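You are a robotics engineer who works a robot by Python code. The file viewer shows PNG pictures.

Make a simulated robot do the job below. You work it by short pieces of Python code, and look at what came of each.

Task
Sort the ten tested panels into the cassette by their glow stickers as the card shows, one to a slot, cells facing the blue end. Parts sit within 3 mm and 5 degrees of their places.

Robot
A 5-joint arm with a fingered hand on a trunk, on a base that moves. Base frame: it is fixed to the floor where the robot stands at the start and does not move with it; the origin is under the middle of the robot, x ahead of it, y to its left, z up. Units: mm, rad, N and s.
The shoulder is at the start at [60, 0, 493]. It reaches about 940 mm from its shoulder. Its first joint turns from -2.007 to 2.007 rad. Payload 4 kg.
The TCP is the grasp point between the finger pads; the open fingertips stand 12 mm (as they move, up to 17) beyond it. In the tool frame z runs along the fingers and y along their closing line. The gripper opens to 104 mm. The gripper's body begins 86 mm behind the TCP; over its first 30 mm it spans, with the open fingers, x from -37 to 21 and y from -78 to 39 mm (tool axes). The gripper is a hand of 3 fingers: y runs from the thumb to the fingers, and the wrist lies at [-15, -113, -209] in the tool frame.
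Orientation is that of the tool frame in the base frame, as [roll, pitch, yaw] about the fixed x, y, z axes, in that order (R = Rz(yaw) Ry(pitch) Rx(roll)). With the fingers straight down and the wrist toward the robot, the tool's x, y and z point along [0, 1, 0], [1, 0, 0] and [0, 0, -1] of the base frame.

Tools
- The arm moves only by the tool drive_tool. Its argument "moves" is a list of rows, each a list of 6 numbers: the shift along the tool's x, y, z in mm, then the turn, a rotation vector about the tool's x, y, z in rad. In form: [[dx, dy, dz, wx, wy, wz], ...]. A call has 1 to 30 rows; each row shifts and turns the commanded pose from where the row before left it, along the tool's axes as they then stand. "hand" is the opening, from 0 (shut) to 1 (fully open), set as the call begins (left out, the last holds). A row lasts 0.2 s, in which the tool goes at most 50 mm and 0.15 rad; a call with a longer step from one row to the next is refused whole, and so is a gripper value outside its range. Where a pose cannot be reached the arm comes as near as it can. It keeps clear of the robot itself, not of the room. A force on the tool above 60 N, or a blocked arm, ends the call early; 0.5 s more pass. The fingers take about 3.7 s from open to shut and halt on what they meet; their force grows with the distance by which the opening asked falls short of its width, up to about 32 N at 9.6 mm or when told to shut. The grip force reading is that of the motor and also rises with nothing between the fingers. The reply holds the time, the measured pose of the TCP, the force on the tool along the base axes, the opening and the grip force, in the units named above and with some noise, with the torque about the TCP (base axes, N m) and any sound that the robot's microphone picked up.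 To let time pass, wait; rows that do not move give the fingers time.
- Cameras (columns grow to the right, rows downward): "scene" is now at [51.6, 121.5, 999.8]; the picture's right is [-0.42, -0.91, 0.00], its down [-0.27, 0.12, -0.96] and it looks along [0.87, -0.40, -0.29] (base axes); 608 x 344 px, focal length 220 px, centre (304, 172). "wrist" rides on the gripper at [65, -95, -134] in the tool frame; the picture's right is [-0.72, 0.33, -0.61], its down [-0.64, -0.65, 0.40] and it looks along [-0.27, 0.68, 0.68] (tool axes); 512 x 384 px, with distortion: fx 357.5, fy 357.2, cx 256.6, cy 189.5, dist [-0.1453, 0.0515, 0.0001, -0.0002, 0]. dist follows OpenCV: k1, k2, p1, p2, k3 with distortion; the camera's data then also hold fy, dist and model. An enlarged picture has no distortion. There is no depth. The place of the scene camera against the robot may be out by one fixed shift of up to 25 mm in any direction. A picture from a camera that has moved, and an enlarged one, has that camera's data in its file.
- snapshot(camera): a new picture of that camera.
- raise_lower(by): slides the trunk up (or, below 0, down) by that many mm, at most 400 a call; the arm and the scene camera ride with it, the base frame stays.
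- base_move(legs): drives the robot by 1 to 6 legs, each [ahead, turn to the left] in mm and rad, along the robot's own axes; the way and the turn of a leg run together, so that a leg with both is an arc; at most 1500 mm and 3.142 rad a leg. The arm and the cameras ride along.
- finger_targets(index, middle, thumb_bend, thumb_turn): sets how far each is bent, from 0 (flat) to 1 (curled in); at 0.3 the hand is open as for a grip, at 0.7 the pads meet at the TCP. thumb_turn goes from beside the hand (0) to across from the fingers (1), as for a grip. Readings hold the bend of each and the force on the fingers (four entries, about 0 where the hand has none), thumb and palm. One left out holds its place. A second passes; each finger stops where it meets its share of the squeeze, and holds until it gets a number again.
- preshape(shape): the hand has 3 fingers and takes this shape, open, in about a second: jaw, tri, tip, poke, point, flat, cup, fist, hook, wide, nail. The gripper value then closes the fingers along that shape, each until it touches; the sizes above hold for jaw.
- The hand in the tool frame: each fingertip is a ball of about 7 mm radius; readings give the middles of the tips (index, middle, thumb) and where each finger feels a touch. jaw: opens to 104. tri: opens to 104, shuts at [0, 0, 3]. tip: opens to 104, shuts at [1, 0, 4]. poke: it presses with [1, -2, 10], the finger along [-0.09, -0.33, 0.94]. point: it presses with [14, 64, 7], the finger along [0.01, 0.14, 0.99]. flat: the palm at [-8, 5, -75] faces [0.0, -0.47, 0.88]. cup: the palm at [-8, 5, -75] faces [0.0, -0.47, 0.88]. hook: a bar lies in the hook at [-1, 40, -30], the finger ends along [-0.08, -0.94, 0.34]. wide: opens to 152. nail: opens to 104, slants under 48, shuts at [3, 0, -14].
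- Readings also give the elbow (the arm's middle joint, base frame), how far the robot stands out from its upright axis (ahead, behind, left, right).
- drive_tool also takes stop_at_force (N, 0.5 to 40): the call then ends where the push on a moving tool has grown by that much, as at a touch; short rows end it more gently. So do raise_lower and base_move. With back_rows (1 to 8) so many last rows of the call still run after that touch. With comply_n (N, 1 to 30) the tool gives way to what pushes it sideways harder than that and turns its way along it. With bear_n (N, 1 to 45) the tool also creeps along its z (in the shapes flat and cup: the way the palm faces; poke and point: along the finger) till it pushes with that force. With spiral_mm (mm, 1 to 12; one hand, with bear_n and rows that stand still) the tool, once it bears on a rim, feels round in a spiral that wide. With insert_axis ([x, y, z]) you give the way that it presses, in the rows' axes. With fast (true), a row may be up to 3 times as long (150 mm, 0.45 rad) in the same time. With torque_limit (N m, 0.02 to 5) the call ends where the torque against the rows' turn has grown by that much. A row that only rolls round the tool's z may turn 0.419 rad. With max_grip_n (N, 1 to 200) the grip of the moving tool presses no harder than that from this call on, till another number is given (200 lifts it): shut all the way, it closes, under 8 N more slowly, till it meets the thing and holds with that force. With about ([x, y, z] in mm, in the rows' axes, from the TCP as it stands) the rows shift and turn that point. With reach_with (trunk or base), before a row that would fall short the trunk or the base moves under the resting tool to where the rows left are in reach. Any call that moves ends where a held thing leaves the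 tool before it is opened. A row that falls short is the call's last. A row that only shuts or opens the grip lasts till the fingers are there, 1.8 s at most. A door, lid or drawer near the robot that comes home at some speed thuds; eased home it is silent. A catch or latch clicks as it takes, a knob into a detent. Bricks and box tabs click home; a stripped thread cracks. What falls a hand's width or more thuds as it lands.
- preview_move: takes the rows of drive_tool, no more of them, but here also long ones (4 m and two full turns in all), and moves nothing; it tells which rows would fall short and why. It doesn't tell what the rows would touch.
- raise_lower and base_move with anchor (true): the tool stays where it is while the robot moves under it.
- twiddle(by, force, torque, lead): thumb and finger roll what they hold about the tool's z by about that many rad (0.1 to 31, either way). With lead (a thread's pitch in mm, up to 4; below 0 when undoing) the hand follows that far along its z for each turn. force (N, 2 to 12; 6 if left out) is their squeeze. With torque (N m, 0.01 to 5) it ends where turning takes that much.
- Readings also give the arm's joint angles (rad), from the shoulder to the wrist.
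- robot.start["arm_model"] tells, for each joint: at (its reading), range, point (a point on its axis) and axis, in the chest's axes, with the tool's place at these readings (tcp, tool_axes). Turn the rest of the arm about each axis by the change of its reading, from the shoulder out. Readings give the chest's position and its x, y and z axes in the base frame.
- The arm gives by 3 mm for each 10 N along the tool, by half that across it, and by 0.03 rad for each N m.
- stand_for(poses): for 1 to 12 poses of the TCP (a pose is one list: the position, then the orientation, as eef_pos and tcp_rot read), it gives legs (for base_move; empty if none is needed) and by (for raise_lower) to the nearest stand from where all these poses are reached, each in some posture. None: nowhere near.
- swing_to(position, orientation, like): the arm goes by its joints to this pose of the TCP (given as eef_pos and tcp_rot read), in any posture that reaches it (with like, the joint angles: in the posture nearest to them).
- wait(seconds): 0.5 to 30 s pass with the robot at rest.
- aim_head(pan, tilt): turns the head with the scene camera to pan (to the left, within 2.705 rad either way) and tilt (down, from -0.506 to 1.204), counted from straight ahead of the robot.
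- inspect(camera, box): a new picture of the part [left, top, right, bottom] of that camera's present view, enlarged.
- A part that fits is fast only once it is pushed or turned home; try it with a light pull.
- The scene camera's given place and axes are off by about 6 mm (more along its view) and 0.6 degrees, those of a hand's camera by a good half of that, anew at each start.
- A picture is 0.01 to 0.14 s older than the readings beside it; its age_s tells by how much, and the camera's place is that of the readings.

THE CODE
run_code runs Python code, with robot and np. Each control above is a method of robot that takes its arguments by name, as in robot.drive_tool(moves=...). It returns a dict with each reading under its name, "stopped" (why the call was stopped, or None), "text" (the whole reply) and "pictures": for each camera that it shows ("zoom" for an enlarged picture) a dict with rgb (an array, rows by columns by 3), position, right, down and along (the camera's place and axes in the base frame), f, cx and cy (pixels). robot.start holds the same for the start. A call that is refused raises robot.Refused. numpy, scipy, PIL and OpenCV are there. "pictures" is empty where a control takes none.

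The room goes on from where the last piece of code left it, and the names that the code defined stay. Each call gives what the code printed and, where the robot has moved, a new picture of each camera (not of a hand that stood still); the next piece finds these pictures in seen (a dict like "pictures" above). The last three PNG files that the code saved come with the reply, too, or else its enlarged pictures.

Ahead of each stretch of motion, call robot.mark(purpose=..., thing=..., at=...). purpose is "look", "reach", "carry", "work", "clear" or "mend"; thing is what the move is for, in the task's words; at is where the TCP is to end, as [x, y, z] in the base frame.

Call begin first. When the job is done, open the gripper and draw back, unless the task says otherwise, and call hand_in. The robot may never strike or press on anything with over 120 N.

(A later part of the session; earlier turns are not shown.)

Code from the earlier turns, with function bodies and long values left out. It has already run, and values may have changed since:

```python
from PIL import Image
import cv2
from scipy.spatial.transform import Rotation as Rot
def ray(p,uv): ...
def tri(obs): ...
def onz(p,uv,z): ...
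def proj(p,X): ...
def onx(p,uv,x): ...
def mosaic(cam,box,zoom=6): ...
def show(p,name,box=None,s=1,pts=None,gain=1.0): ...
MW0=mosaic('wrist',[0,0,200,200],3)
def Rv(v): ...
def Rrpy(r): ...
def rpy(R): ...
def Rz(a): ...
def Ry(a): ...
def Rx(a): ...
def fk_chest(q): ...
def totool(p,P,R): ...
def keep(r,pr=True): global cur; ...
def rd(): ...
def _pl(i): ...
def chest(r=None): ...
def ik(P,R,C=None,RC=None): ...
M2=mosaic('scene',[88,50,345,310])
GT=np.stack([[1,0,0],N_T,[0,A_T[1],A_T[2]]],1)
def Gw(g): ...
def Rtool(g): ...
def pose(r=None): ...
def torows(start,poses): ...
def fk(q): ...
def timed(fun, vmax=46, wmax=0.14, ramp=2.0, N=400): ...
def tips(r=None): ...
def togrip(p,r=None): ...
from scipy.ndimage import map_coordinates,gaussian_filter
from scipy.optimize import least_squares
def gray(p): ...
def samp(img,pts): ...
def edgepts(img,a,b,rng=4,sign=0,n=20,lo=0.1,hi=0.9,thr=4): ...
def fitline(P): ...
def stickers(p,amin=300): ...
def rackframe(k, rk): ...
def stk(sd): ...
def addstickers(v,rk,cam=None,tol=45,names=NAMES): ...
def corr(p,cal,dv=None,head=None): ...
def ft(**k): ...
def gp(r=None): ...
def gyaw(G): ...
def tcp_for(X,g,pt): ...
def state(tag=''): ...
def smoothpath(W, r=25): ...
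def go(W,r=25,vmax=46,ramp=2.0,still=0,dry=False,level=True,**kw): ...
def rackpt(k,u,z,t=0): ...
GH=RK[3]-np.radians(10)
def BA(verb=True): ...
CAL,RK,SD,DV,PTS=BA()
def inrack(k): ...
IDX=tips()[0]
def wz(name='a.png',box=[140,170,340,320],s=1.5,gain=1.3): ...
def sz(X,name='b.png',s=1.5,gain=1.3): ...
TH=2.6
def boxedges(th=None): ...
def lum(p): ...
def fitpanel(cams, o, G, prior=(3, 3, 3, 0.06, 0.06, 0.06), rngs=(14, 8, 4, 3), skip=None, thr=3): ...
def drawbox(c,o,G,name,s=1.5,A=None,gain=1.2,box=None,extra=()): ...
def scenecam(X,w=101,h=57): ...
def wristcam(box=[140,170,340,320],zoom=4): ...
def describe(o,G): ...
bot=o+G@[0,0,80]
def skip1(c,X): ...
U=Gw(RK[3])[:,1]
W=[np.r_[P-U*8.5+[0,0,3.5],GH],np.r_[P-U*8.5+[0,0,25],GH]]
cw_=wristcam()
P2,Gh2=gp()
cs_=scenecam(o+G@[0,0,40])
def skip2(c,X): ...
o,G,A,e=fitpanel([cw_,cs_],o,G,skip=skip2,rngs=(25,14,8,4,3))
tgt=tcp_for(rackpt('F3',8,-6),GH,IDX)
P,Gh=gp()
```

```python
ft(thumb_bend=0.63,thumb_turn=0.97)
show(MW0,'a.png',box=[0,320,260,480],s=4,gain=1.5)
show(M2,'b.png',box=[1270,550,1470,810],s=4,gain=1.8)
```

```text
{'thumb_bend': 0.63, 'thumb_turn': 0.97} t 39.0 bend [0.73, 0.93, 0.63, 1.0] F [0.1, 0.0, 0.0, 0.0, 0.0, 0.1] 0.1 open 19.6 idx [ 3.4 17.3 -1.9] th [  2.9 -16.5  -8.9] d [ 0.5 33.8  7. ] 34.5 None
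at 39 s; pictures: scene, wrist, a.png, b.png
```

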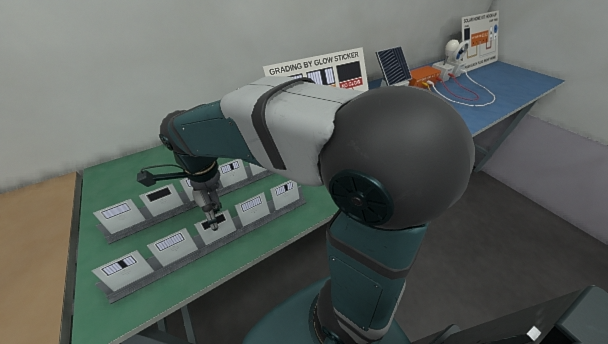

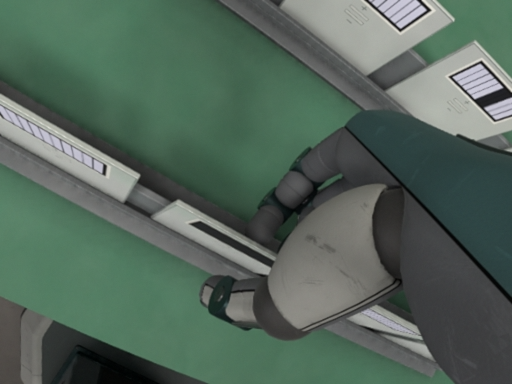

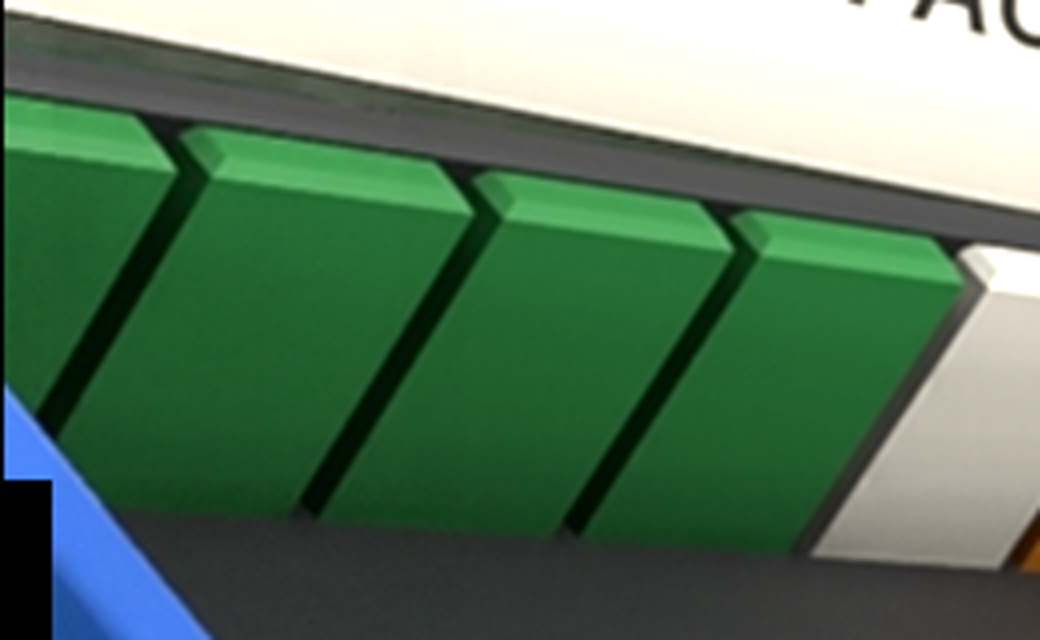

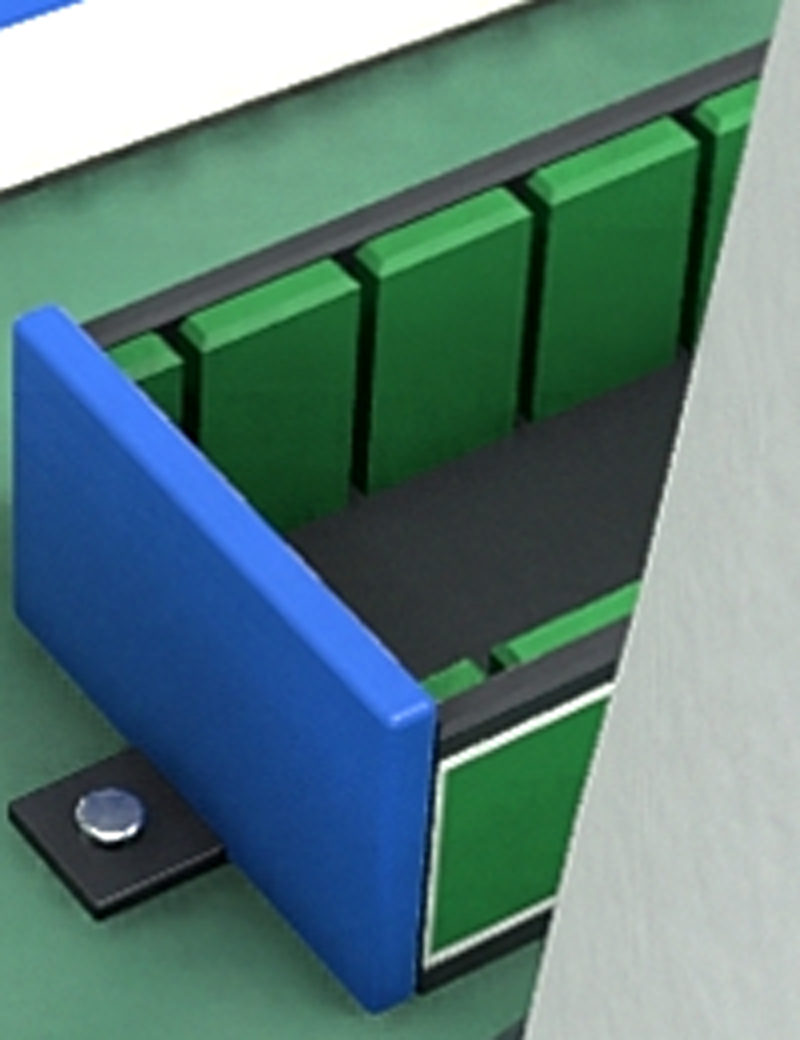

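```python
c=wristcam([160,200,340,350],4);g=togrip(c)
ex=[(np.array([3,n,-60.]),np.array([3,n,20.])) for n in (-20,-10,0,10)]+[(np.array([3,-25,a]),np.array([3,15.,a])) for a in (-60,-40,-20,0)]
drawbox(g,None,None,'a.png',s=1.2,extra=ex,gain=1.5)
print(proj(g,tips())*1.2)
```

```text
[[506.785 151.044]
 [831.085 256.247]
 [301.105 457.371]]
at 39 s; pictures: a.png
```

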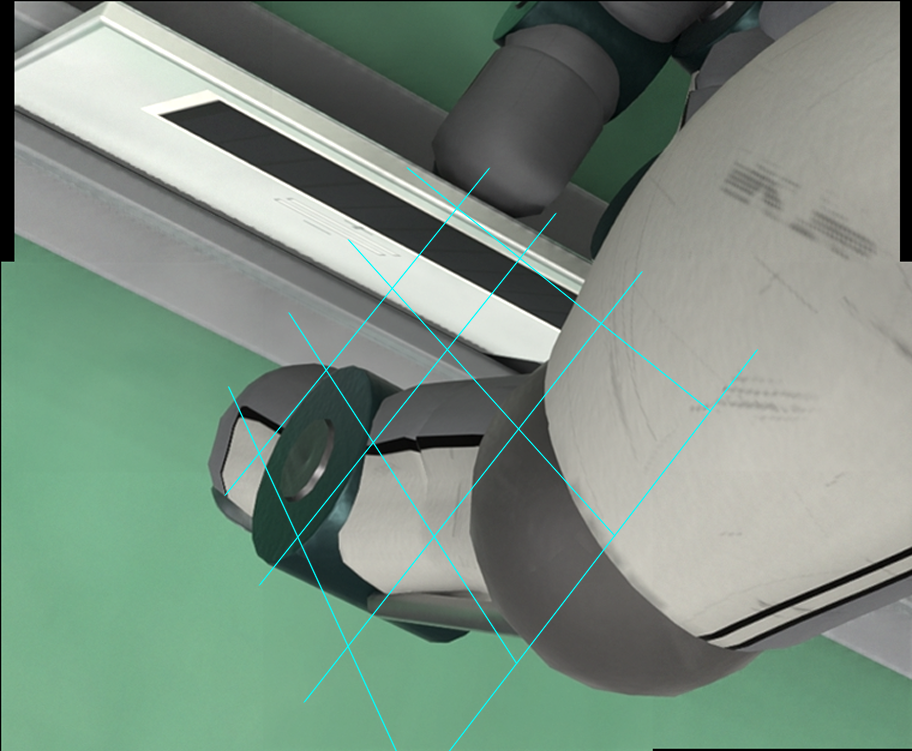

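```python
GH=RK[3]-np.radians(3);IDX=tips()[0]
tgt=tcp_for(rackpt('F3',2.5,-11.5),GH,IDX)
robot.mark(purpose='reach',thing='no glow panel, front row',at=tgt.tolist())
go([np.r_[tgt,GH]],vmax=5);print(inrack('F3'))
ft(thumb_bend=0.8,thumb_turn=0.97);state();print(inrack('F3'))
def touches(): 
    t=cur.get('touch')
    return None if t is None else [None if x is None or isinstance(x,str) else (np.array(x)@GT).round(1) for x in t]
print(touches())
wz();sz(rackpt('F3',-10,-25));
```

```text
err [ 2.3  1.  -1.2] t 39.9 P [434.1 -54.1 867.9] yaw -6.1 a [-0.06 -0.05] F [-0.2, -0.7, 0.3] ff [0.0, 0.1, 0.1, 0.0, 0.0, 0.1] 0.2 idx [ 3.4 17.3 -1.9] th [  3.8 -15.3  -8. ] d [-0.4 32.6  6.1] chestz 893.3  []
[array([ 1.2,  4.7, 12.7]), array([  3.2, -27.8,   6.6])]
{'thumb_bend': 0.8, 'thumb_turn': 0.97} t 41.2 bend [0.73, 0.93, 0.79, 1.0] F [5.5, 1.7, 0.0, 0.0, 6.9, 0.0] 7.4 open 1.3 idx [ 2.8 18.9 -0.5] th [4.7 3.2 0.7] d [-1.9 15.7 -1.2] 15.8 None
 t 41.2 P [434.  -54.1 868.4] yaw -6.1 a [-0.06 -0.05] F [-0.12, 0.2, 0.82] ff [5.5, 1.7, 0.0, 0.0, 6.9, 0.0] 7.4 idx [ 2.8 18.9 -0.5] th [4.7 3.2 0.7] d [-1.9 15.7 -1.2] chestz 893.3  ['touch: [[-2.8, 9.8, -5.6], [-9.7, 3.9, -24.2], [5.2, 8.0, -2.4]]']
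[array([ 0.5,  6.2, 13.6]), array([ 3.2, -9.4, 14.8])]
[array([-2.8, 11.2,  1.4]), array([ -9.7,  17.7, -17. ]), array([5.2, 7.8, 2.9])]
at 41 s; pictures: scene, wrist, a.png, b.png
```

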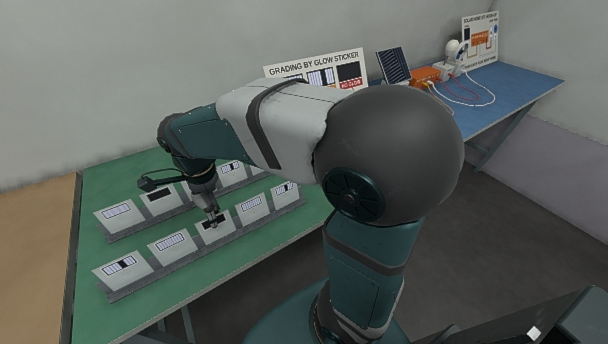

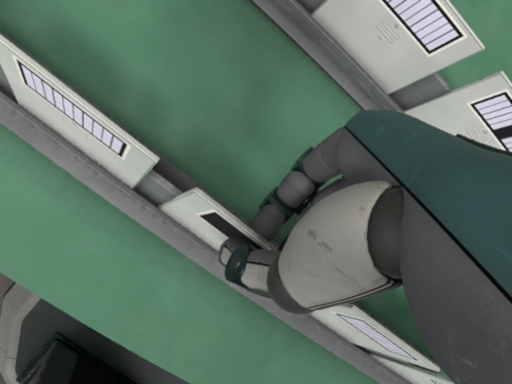

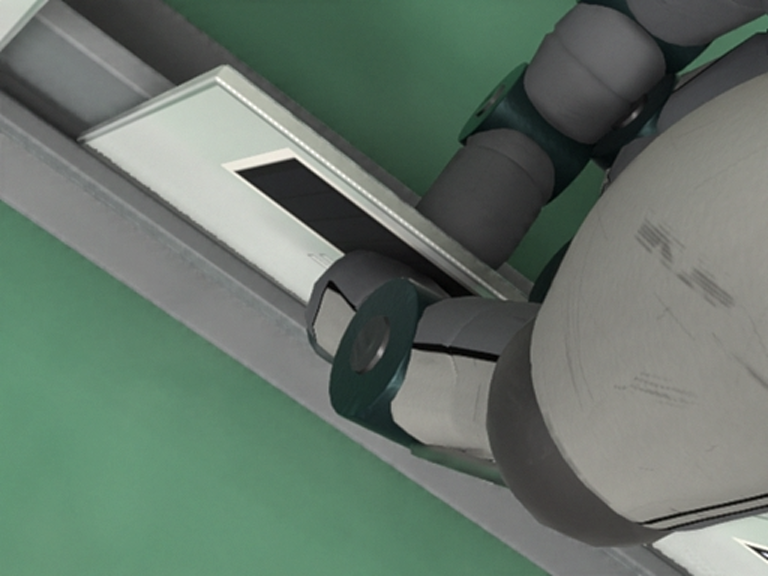

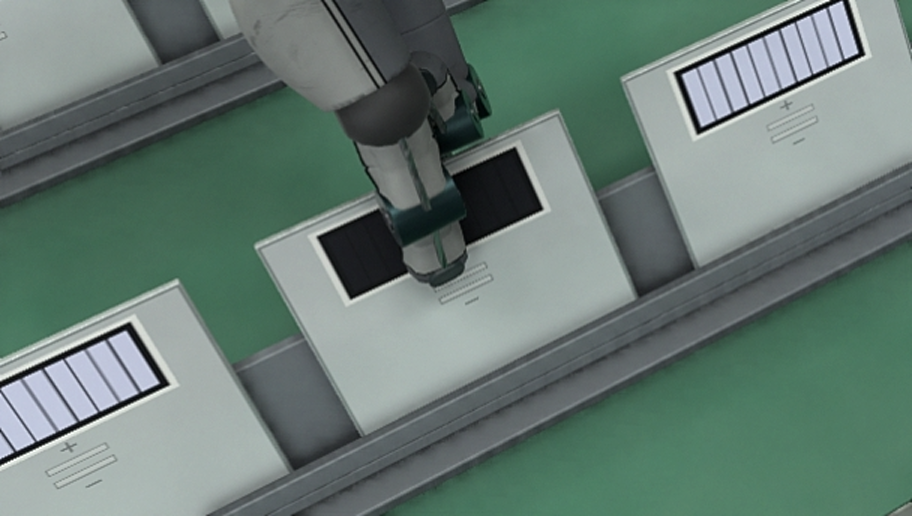

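```python
robot.mark(purpose='carry',thing='no glow panel to slot 10',at=[475,-670,868])
P,Gh=gp()
go([np.r_[P+[0,0,22]+U*1,GH]],vmax=6)
print(touches())
cw_=wristcam();P2,Gh2=gp();cs_=scenecam(P2+[0,0,-25])
drawbox(cw_,None,None,'a.png',s=1.0);drawbox(cs_,None,None,'b.png')
```

```text
err [-3.1 -0.9  0.7] t 42.9 P [431.9 -55.1 891.1] yaw -6.1 a [-0.06 -0.05] F [0.6, -0.1, -0.3] ff [4.7, 0.0, 0.1, 0.0, 4.9, 0.0] 4.9 idx [ 3.3 18.7 -1.4] th [8.9 3.1 1. ] d [-5.6 15.6 -2.4] chestz 893.3  ['touch: [[5.9, 10.4, -6.4], -, [8.5, 9.5, -3.3]]']
[array([ 5.9, 12.2,  1.1]), None, array([8.5, 9.6, 3.1])]
at 43 s; pictures: scene, wrist, a.png, b.png
```

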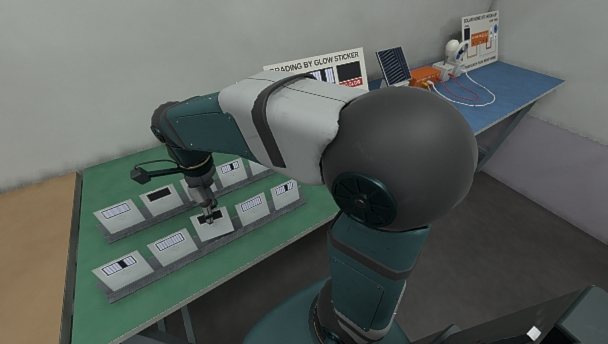

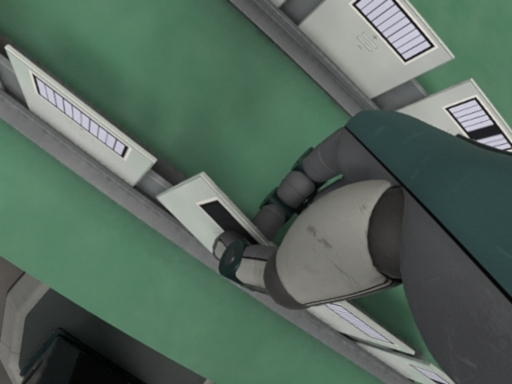

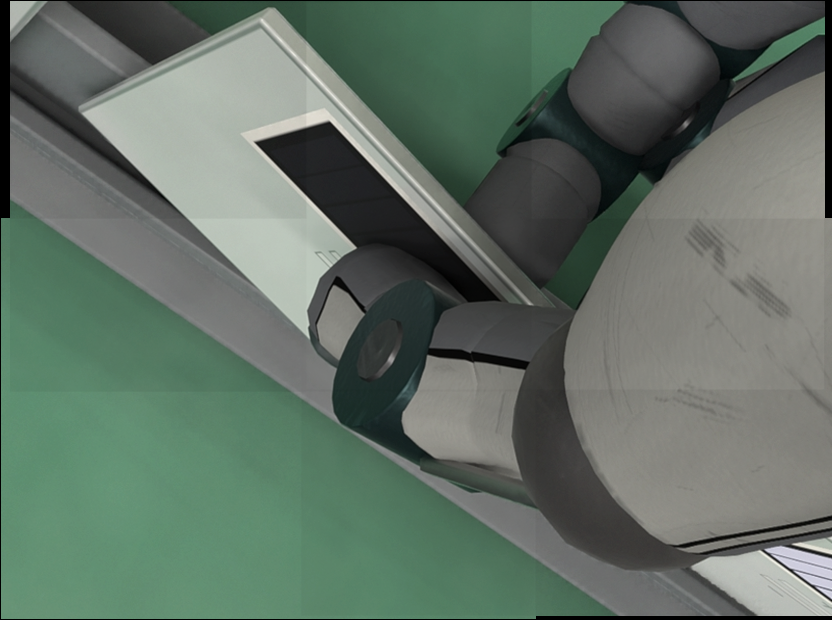

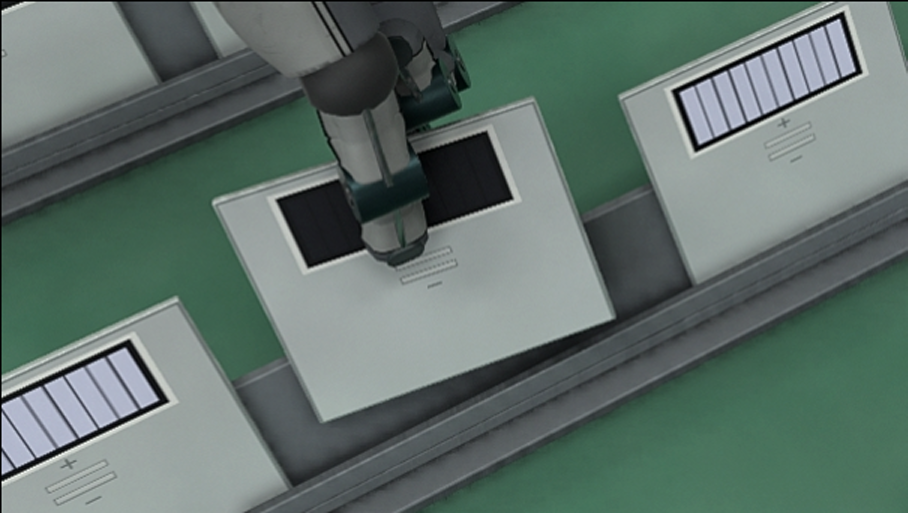

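```python
def initpose(obs,o,G):
    def res(x): return np.concatenate([(proj(c,o+x[:3]+G@Rv(x[3:])@np.array(X,float))[0]-uv) for c,X,uv in obs]+[x/np.array([5,5,5,.3,.3,.3])])
    x=least_squares(res,np.zeros(6)).x;return o+x[:3],G@Rv(x[3:])
o,G=initpose([(cw_,(40,0,0),(262,18)),(cw_,(40,0,80),(79,110)),(cs_,(40,0,0),(213/1.5,204/1.5)),(cs_,(-40,0,0),(536/1.5,101/1.5)),(cs_,(-40,0,80),(615/1.5,318/1.5)),(cs_,(40,0,80),(323/1.5,422/1.5))],P2+Gh2@[1,12,-16],Gh2)
o,G,A,e=fitpanel([cw_,cs_],o,G,skip=skip2,rngs=(6,4,3));print(e);describe(o,G)
drawbox(cw_,o,G,'a.png',A=A,s=1)
orr,Gr=rackframe('F3',RK)
print([(Gr.T@(o+G@np.array(X)-orr)).round(1) for X in [(40,TH,80),(-40,TH,80),(40,TH,0),(-40,TH,0)]])
```

```text
0.26036759656764313
panel top [448.4 -51.9 903.9] yaw -12.3 lean 16.5 inplane -0.5 | in hand [  4.9  16.  -12.9] [16.7  0.4  6.2]
[array([43.6,  2.2, 57.6]), array([-35.4, -10.1,  60.2]), array([ 40.7,   4.5, -22.3]), array([-38.3,  -7.8, -19.8])]
at 43 s; pictures: a.png
```

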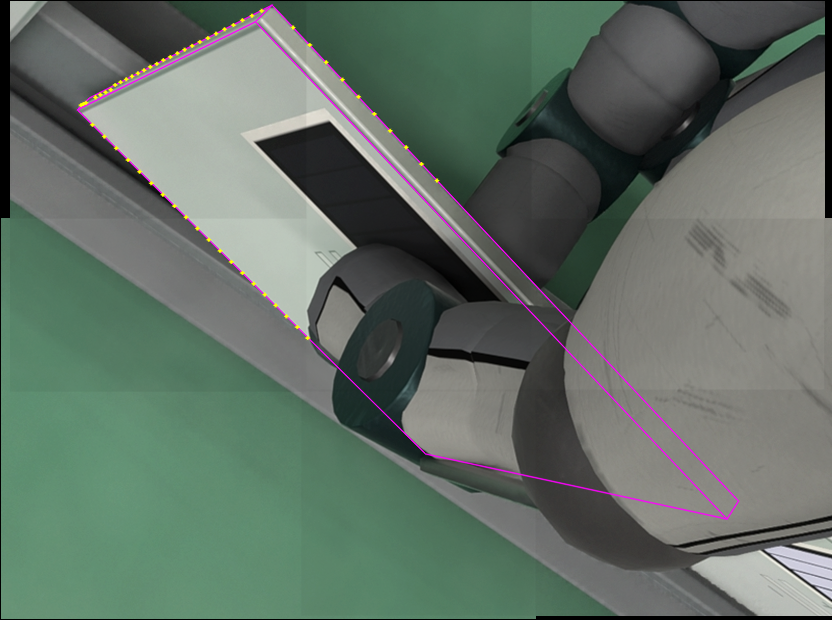

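```python
ft(thumb_bend=0.8,thumb_turn=1.0);print(touches())
if cur['finger forces'][4]>2:
    P,Gh=gp()
    go([np.r_[P+[0,0,8]-U*17,GH+np.radians(7)]],vmax=5)
    print(touches())
cw_=wristcam();P2,Gh2=gp();cs_=scenecam(P2+[0,0,-25])
drawbox(cw_,None,None,'a.png',s=1.0);drawbox(cs_,None,None,'b.png')
```

```text
{'thumb_bend': 0.8, 'thumb_turn': 1.0} t 44.1 bend [0.73, 0.93, 0.81, 1.0] F [0.4, 0.0, 0.0, 0.0, 0.4, 0.1] 0.6 open 3.4 idx [ 3.6 19.3 -0.6] th [7.6 1.9 0.8] d [-4.  17.4 -1.4] 17.9 None
[array([-2.1, 11.2,  0.9]), None, array([7.1, 9.6, 3.6])]
at 44 s; pictures: scene, wrist, a.png, b.png
```

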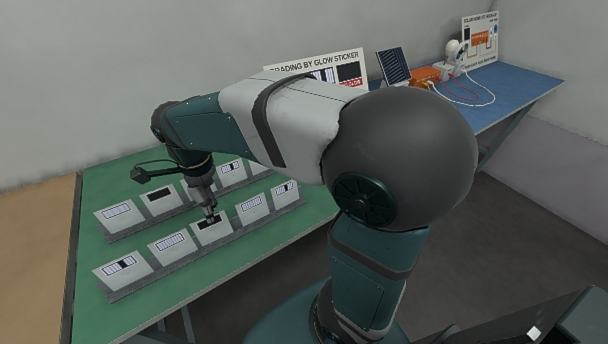

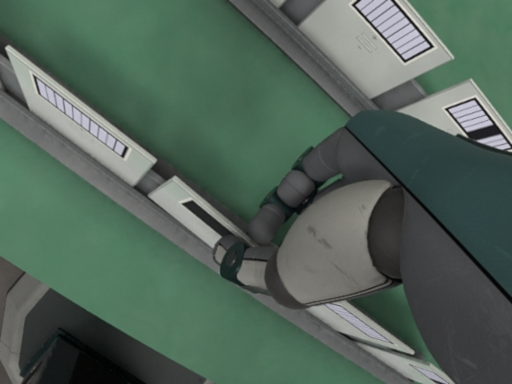

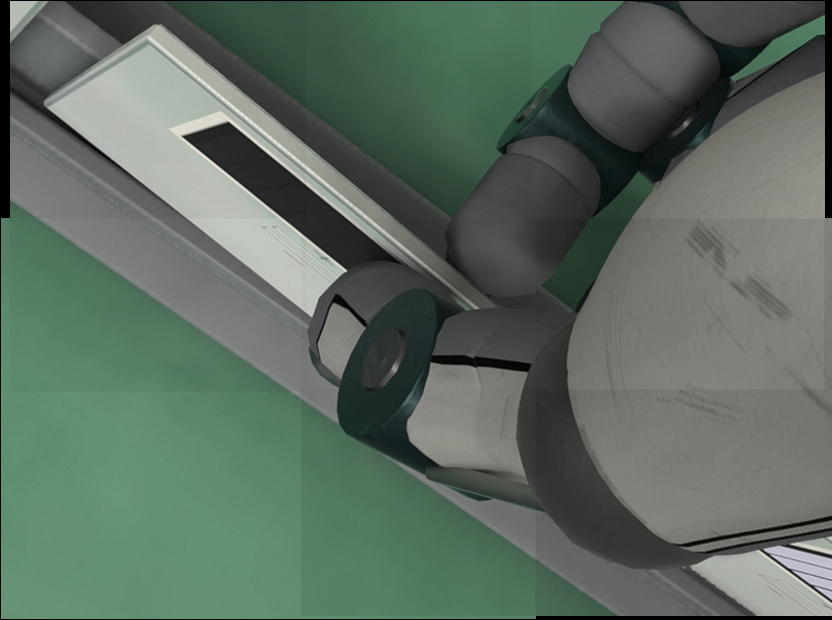

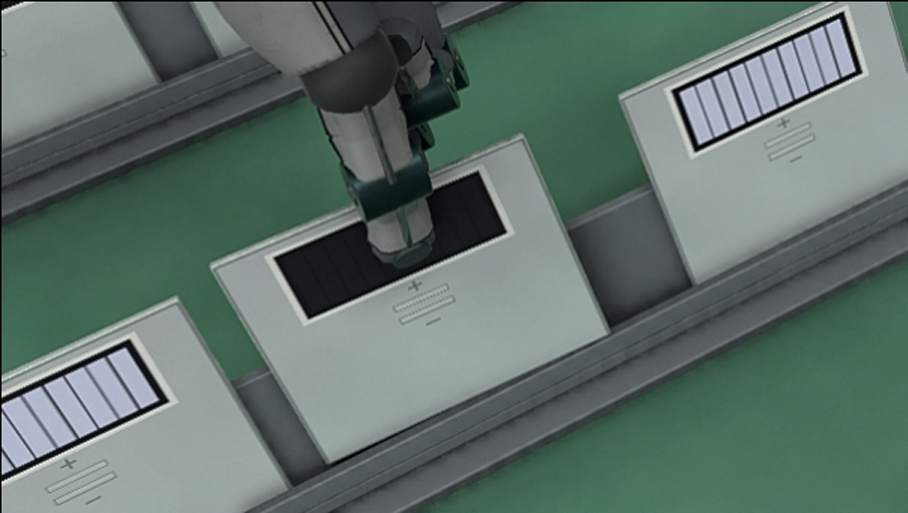

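```python
o,G=initpose([(cw_,(40,0,0),(148,36)),(cw_,(40,0,80),(44,106)),(cs_,(40,0,0),(211/1.5,268/1.5)),(cs_,(-40,0,0),(524/1.5,138/1.5)),(cs_,(-40,0,80),(611/1.5,331/1.5)),(cs_,(40,0,80),(331/1.5,463/1.5))],P2+Gh2@[5,10,-5],Gh2)
o,G,A,e=fitpanel([cw_,cs_],o,G,skip=skip2,rngs=(6,4,3));print(e);describe(o,G)
drawbox(cw_,o,G,'a.png',A=A,s=1);drawbox(cs_,o,G,'b.png',A=A,s=1.5)
print([(Gr.T@(o+G@np.array(X)-orr)).round(1) for X in [(40,0,80),(-40,0,80),(40,0,0),(-40,0,0)]])
print(cur['text'])
```

```text
0.257744510965019
panel top [444.9 -45.3 891.1] yaw -6.2 lean 12.9 inplane -0.8 | in hand [11.1 11.7  0.2] [12.9 -0.7  0. ]
[array([47.8,  0.2, 72.3]), array([-32.1,  -3.9,  72.3]), array([48. , -2.6, -7.7]), array([-31.9,  -6.7,  -7.7])]
clock: 44.1
eef_pos: [432.0, -55.1, 891.3]
tcp_rot: [-2.495, 0.001, 1.464]
force: [0.1, -0.5, 0.9]
mean force: [-0.08, -0.11, -0.05]
torque: [0.01, 0.01, -0.05]
opening: 3.4
gripper_force: 0.6
shape: fingers
bend: [0.73, 0.93, 0.81, 1.0]
finger forces: [0.4, 0.0, 0.0, 0.0, 0.4, 0.1]
fingertips: [[3.6, 15.1, -12.1], [-8.6, -4.7, -47.0], [7.6, 2.0, -0.5]]
touch: [[-2.1, 9.5, -6.0], -, [7.1, 9.8, -2.9]]
joint angles: [-0.438, -0.028, 0.0, 2.007, 0.0, 1.162, 0.417]
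elbow: [142.9, -177.7, 1233.2]
trunk travel left (down, up): [-406.0, 584.0]
robot x, y, heading: [57.4, -179.8, -0.126]
stands out: [446.0, 286.0, 326.0, 326.0]
chest position: [57.5, -176.6, 893.3]
chest axes: [[0.9917, -0.1289, 0.0], [0.1289, 0.9917, -0.0001], [0.0, 0.0001, 1.0]]
head pan, tilt: [-0.499, 0.801]
at 44 s; pictures: a.png, b.png
```

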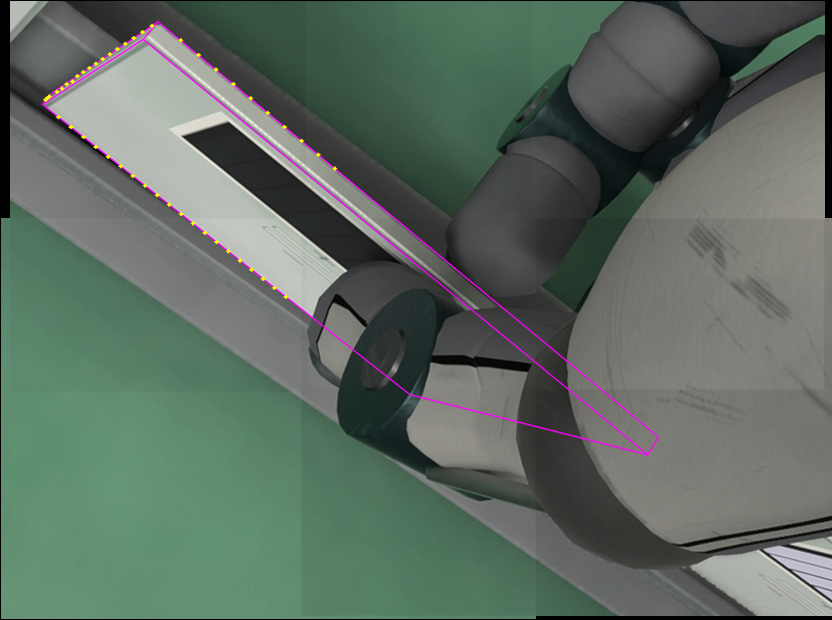

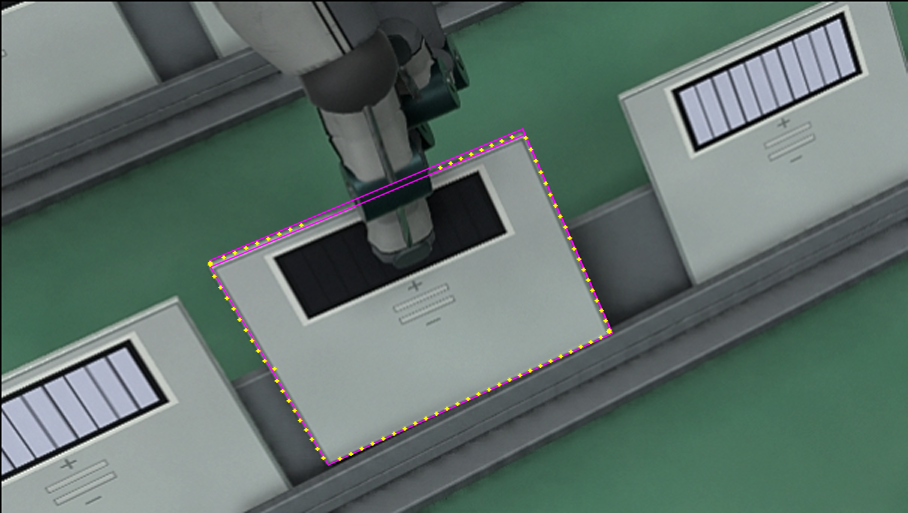

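```python
P,Gh=gp();tgt=P+U*30+[0,6,14]
robot.mark(purpose='mend',thing='no glow panel, front row',at=tgt.tolist())
ft(thumb_bend=0.55,thumb_turn=1.0)
go([np.r_[P+U*8,GH],np.r_[tgt,GH]],r=6,vmax=7)
cs_=scenecam(rackpt('F3',-10,-35))
drawbox(cs_,o,G,'b.png');wz()
```

```text
{'thumb_bend': 0.55, 'thumb_turn': 1.0} t 45.4 bend [0.73, 0.93, 0.5, 1.0] F [0.1, 0.1, 0.0, 0.0, 0.0, 0.0] 0.0 open 21.1 idx [ 3.6 19.3 -0.6] th [  2.  -16.   -9.2] d [ 1.6 35.3  8.6] 36.4 None
err [ 1.6  1.7 -1.5] t 47.2 P [463.6 -49.1 903.8] yaw -6.1 a [-0.06 -0.05] F [0.1, 0.0, 1.2] ff [0.0, 0.0, 0.0, 0.1, 0.0, 0.0] 0.1 idx [ 3.6 19.3 -0.6] th [  0.3 -23.2 -14.4] d [ 3.3 42.6 13.8] chestz 893.3  []
at 47 s; pictures: scene, wrist, b.png, a.png
```

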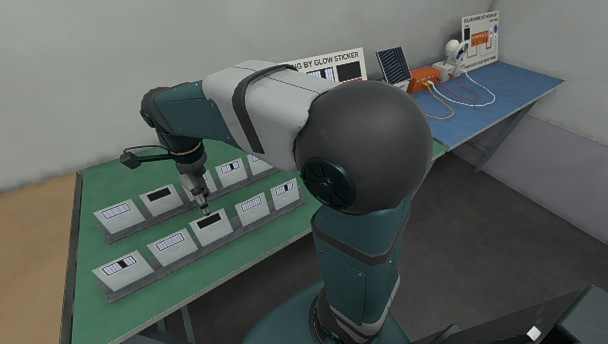

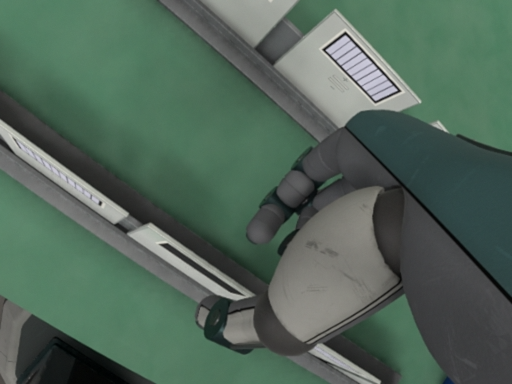

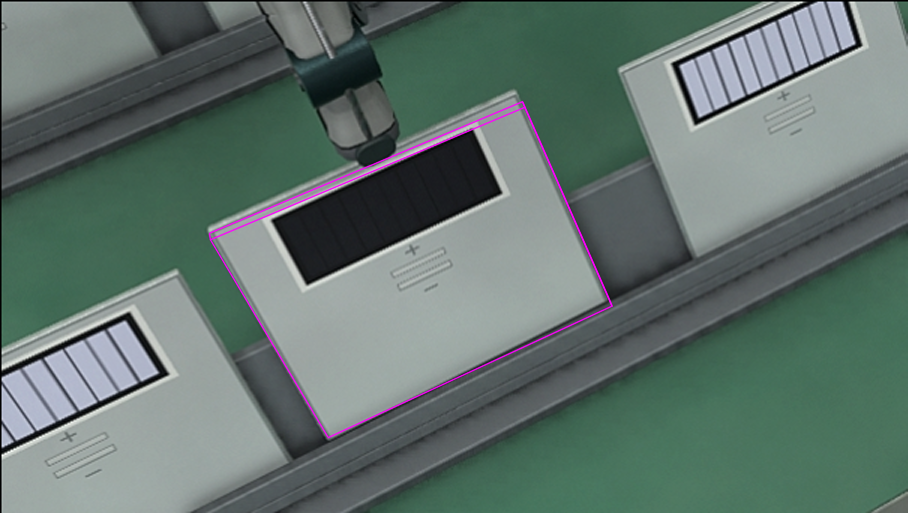

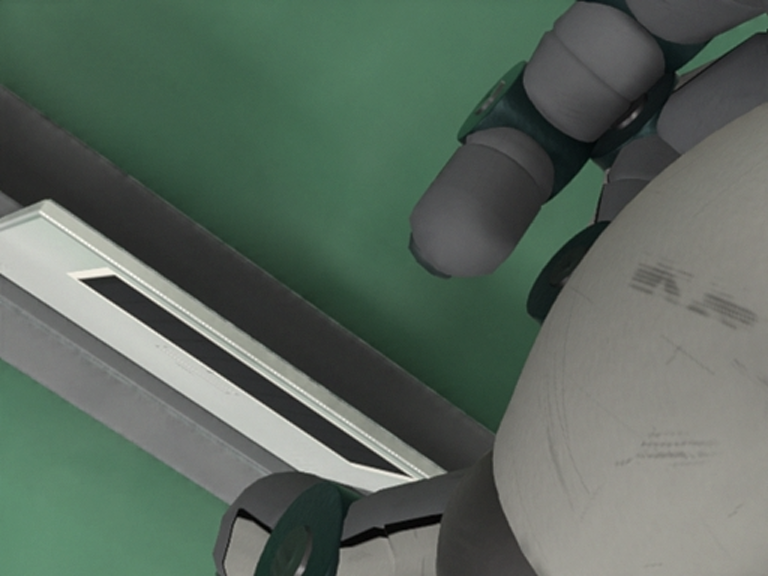

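```python
ft(index=0.79,middle=0.79,thumb_bend=0.52,thumb_turn=1.0);print(tips())
c=wristcam([160,170,360,350],4);g=togrip(c)
ex=[(np.array([3,n,-60.]),np.array([3,n,20.])) for n in (-20,-10,0,10)]+[(np.array([3,-25,a]),np.array([3,15.,a])) for a in (-60,-40,-20,0)]
drawbox(g,None,None,'a.png',s=1.2,extra=ex,gain=1.5)
cs_=scenecam(pose()[0]);drawbox(cs_,None,None,'b.png')
```

```text
{'index': 0.79, 'middle': 0.79, 'thumb_bend': 0.52, 'thumb_turn': 1.0} t 48.5 bend [0.75, 0.9, 0.55, 1.0] F [0.1, 0.0, 0.0, 0.0, 0.0, 0.0] 0.0 open 23.9 idx [ 5.5  9.5 -5.5] th [  0.  -26.5 -16.1] d [ 5.5 36.1 10.6] 38.0 None
[[  5.5     9.512  -5.479]
 [ -9.7    18.343 -37.139]
 [  0.    -26.544 -16.119]]
at 48 s; pictures: scene, wrist, a.png, b.png
```

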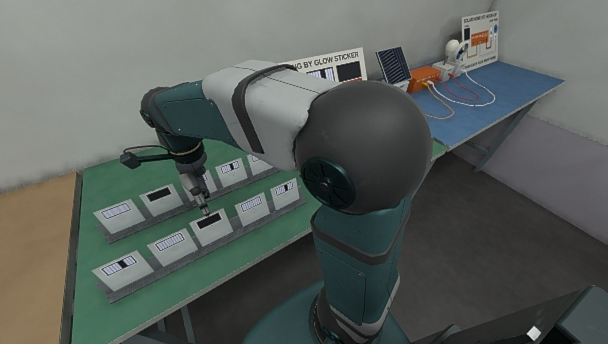

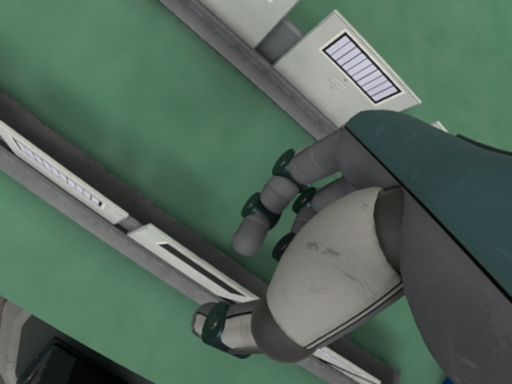

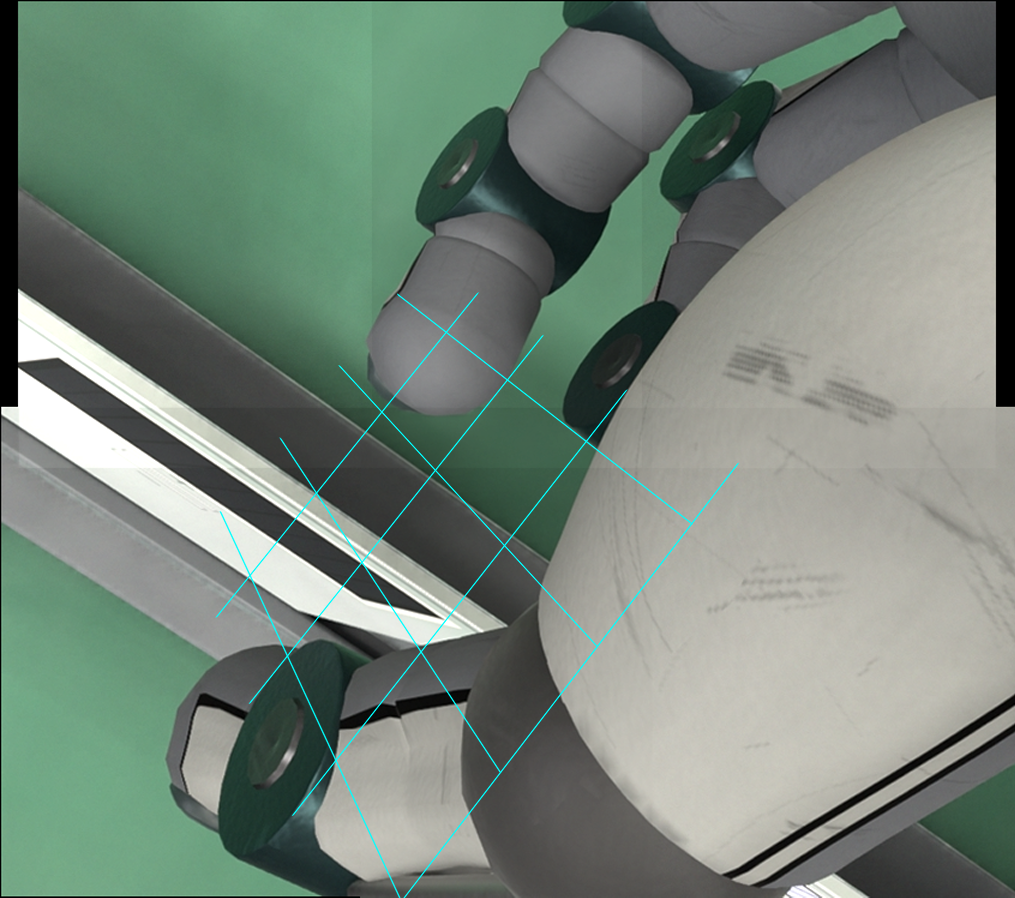

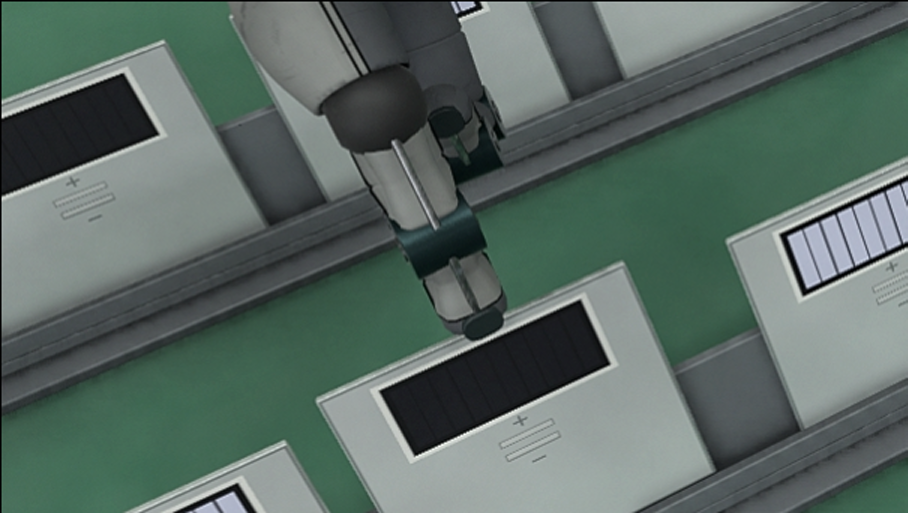

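```python
for i in range(2):
    keep(robot.wait(seconds=0.8),False);print(cur['clock'],cur['bend'],tips().round(1).tolist())
c=wristcam([160,170,360,350],4);g=togrip(c)
drawbox(g,None,None,'a.png',s=1.0,extra=ex,gain=1.5)
```

```text
49.3 [0.77, 0.88, 0.55, 1.0] [[5.8, 2.6, -9.4], [-9.1, 13.8, -34.6], [0.0, -26.5, -16.1]]
50.1 [0.79, 0.85, 0.55, 1.0] [[4.9, -1.4, -15.3], [-10.5, 9.7, -29.9], [-0.5, -28.1, -16.7]]
at 50 s; pictures: scene, wrist, a.png
```

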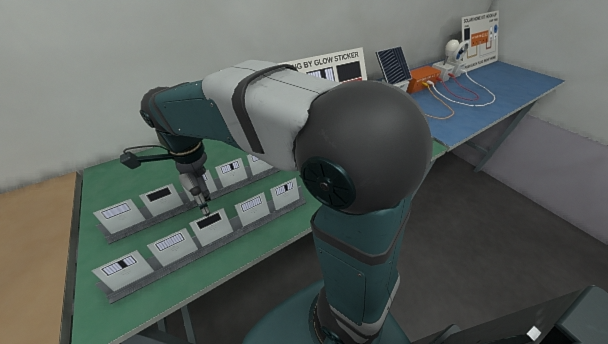

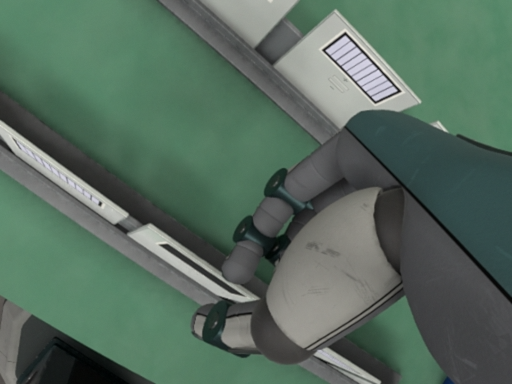

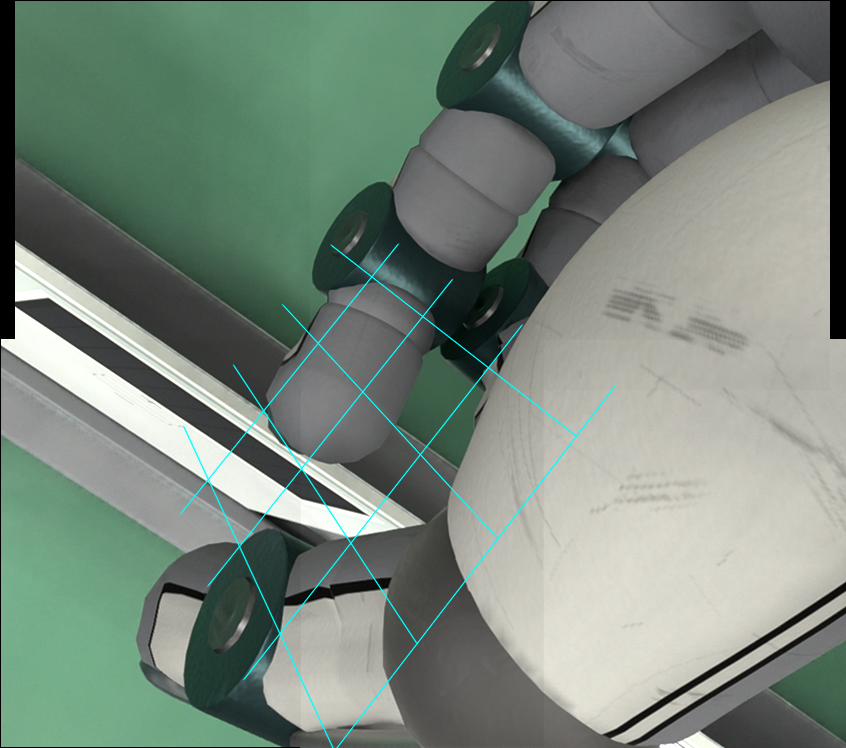

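```python
cw_=wristcam([100,190,280,330]);cs_=scenecam(rackpt('F3',-10,-35))
def skip3(c,X): return (X[2]<1 and (X[0]<5 if c['cam']=='wrist' else abs(X[0])<16)) or (c['cam']=='wrist' and X[0]<-12)
Gi=Rv(G[:,0]*0.035)@G;oi=o+G@[0,0,80]-Gi@[0,0,80]
oP,GP,A,e=fitpanel([cw_,cs_],oi,Gi,skip=skip3,rngs=(10,6,4,3));print(e);describe(oP,GP)
drawbox(cw_,oP,GP,'c.png',A=A,s=1)
GH=gyaw(GP)
top=oP+GP@[0,TH/2,0]
W=[np.r_[tcp_for(top,GH,[-3,-14,5]),GH],np.r_[tcp_for(top,GH,[-3,-13,-23]),GH]]
robot.mark(purpose='reach',thing='no glow panel, front row',at=W[-1][:3].tolist())
if e<0.6:
    go(W,r=8,vmax=6)
    print(tips().round(1).tolist());describe(oP,GP)
    wz();sz(top-[0,0,25]);
```

```text
0.3581169970117982
panel top [449.7 -46.1 891.4] yaw -3.2 lean 16.8 inplane 0.1 | in hand [  1.4 -14.2  12.3] [17.  -0.2 -2.9]
err [-0.2 -2.6  0.9] t 52.4 P [463.9 -46.5 869. ] yaw -3.8 a [-0.22 -0.04] F [1.2, 0.1, -0.3] ff [0.1, 0.0, 0.0, 0.0, 0.0, 0.0] 0.1 idx [  5.2  -0.8 -15.5] th [ -0.5 -28.1 -16.7] d [ 5.7 27.3  1.2] chestz 893.3  []
[[5.2, -0.8, -15.5], [-8.8, 1.6, -17.6], [-0.5, -28.1, -16.7]]
panel top [449.7 -46.1 891.4] yaw -3.2 lean 16.8 inplane 0.1 | in hand [ -0.5 -14.2 -22.4] [16.8  0.1 -0.5]
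at 52 s; pictures: scene, wrist, c.png, a.png, b.png
```

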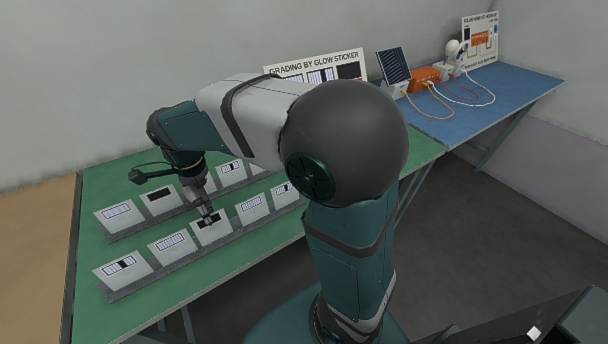

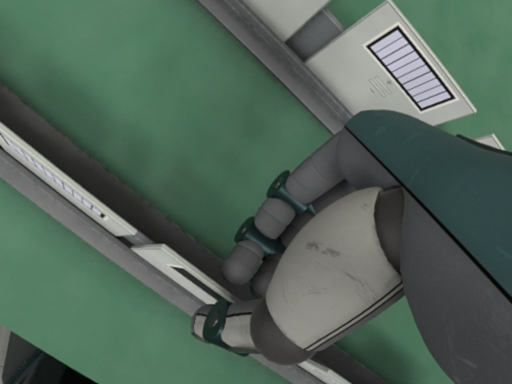

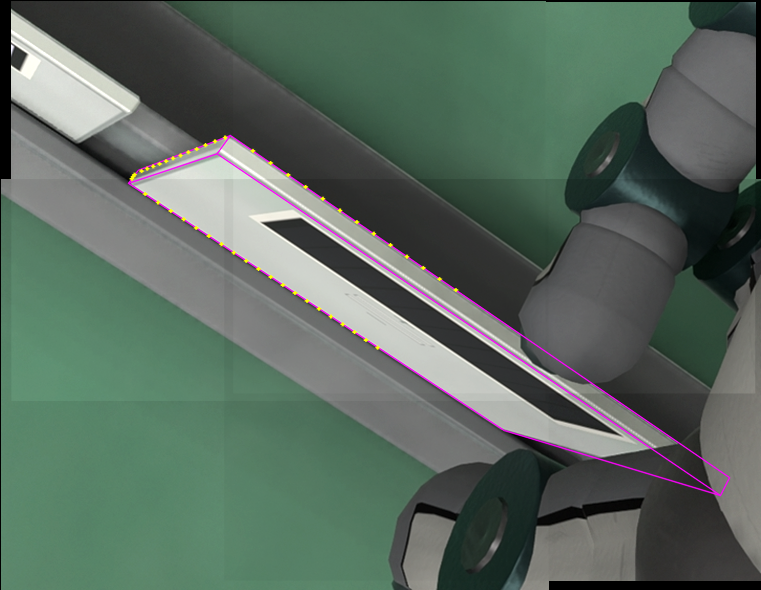

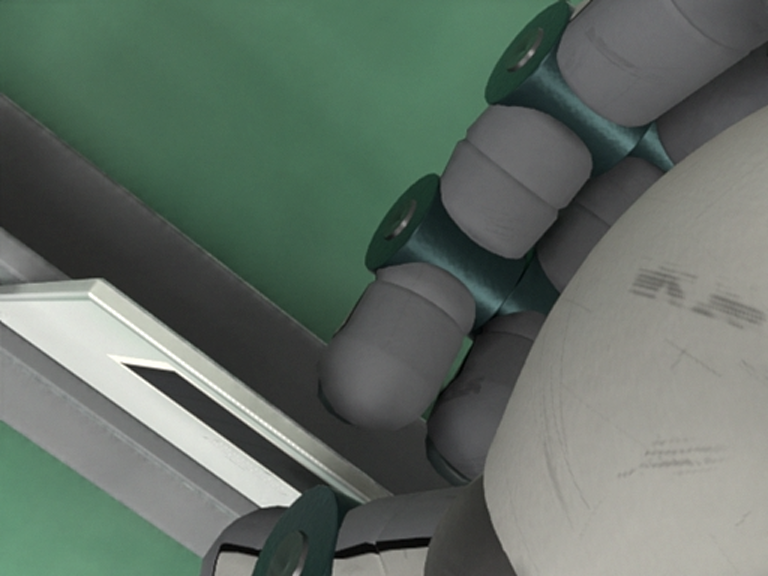

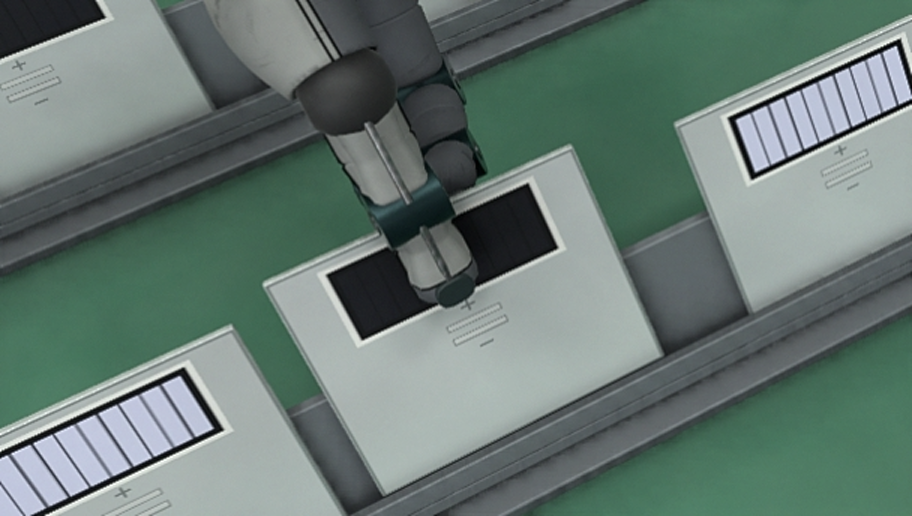

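```python
P,Gh=gp()
go([np.r_[P-U*13+[0,0,-1],GH]],vmax=6);print(tips().round(1).tolist(),touches())
ft(thumb_bend=0.7,thumb_turn=1.0);print(tips().round(1).tolist(),touches())
wz(box=[140,190,340,340]);sz(top-[10,0,25]);
```

```text
err [ 1.9  2.2 -0.1] t 53.8 P [452.8 -43.6 867.9] yaw -3.3 a [0.3  0.04] F [-0.3, 0.5, 0.6] ff [0.0, 0.1, 0.1, 0.0, 0.1, 0.1] 0.0 idx [  5.2  -0.8 -15.5] th [ -0.5 -28.1 -16.7] d [ 5.7 27.3  1.2] chestz 893.3  []
[[5.2, -0.8, -15.5], [-9.7, 1.1, -16.4], [-0.5, -28.1, -16.7]] None
{'thumb_bend': 0.7, 'thumb_turn': 1.0} t 55.1 bend [0.78, 0.79, 0.7, 1.0] F [4.2, 2.6, 0.1, 0.0, 6.7, 0.0] 7.2 open 5.0 idx [  4.9  -1.6 -14.1] th [ -2.1 -19.2  -8.8] d [ 7.  17.5 -5.3] 19.6 None
[[4.9, -1.6, -14.1], [-10.2, 1.7, -15.4], [-2.1, -19.2, -8.8]] [array([  6.9,  -7.2, -13.3]), array([-13.5,  -6.4, -15. ]), array([ -1.9, -14.2,  -6.6])]
at 55 s; pictures: scene, wrist, a.png, b.png
```

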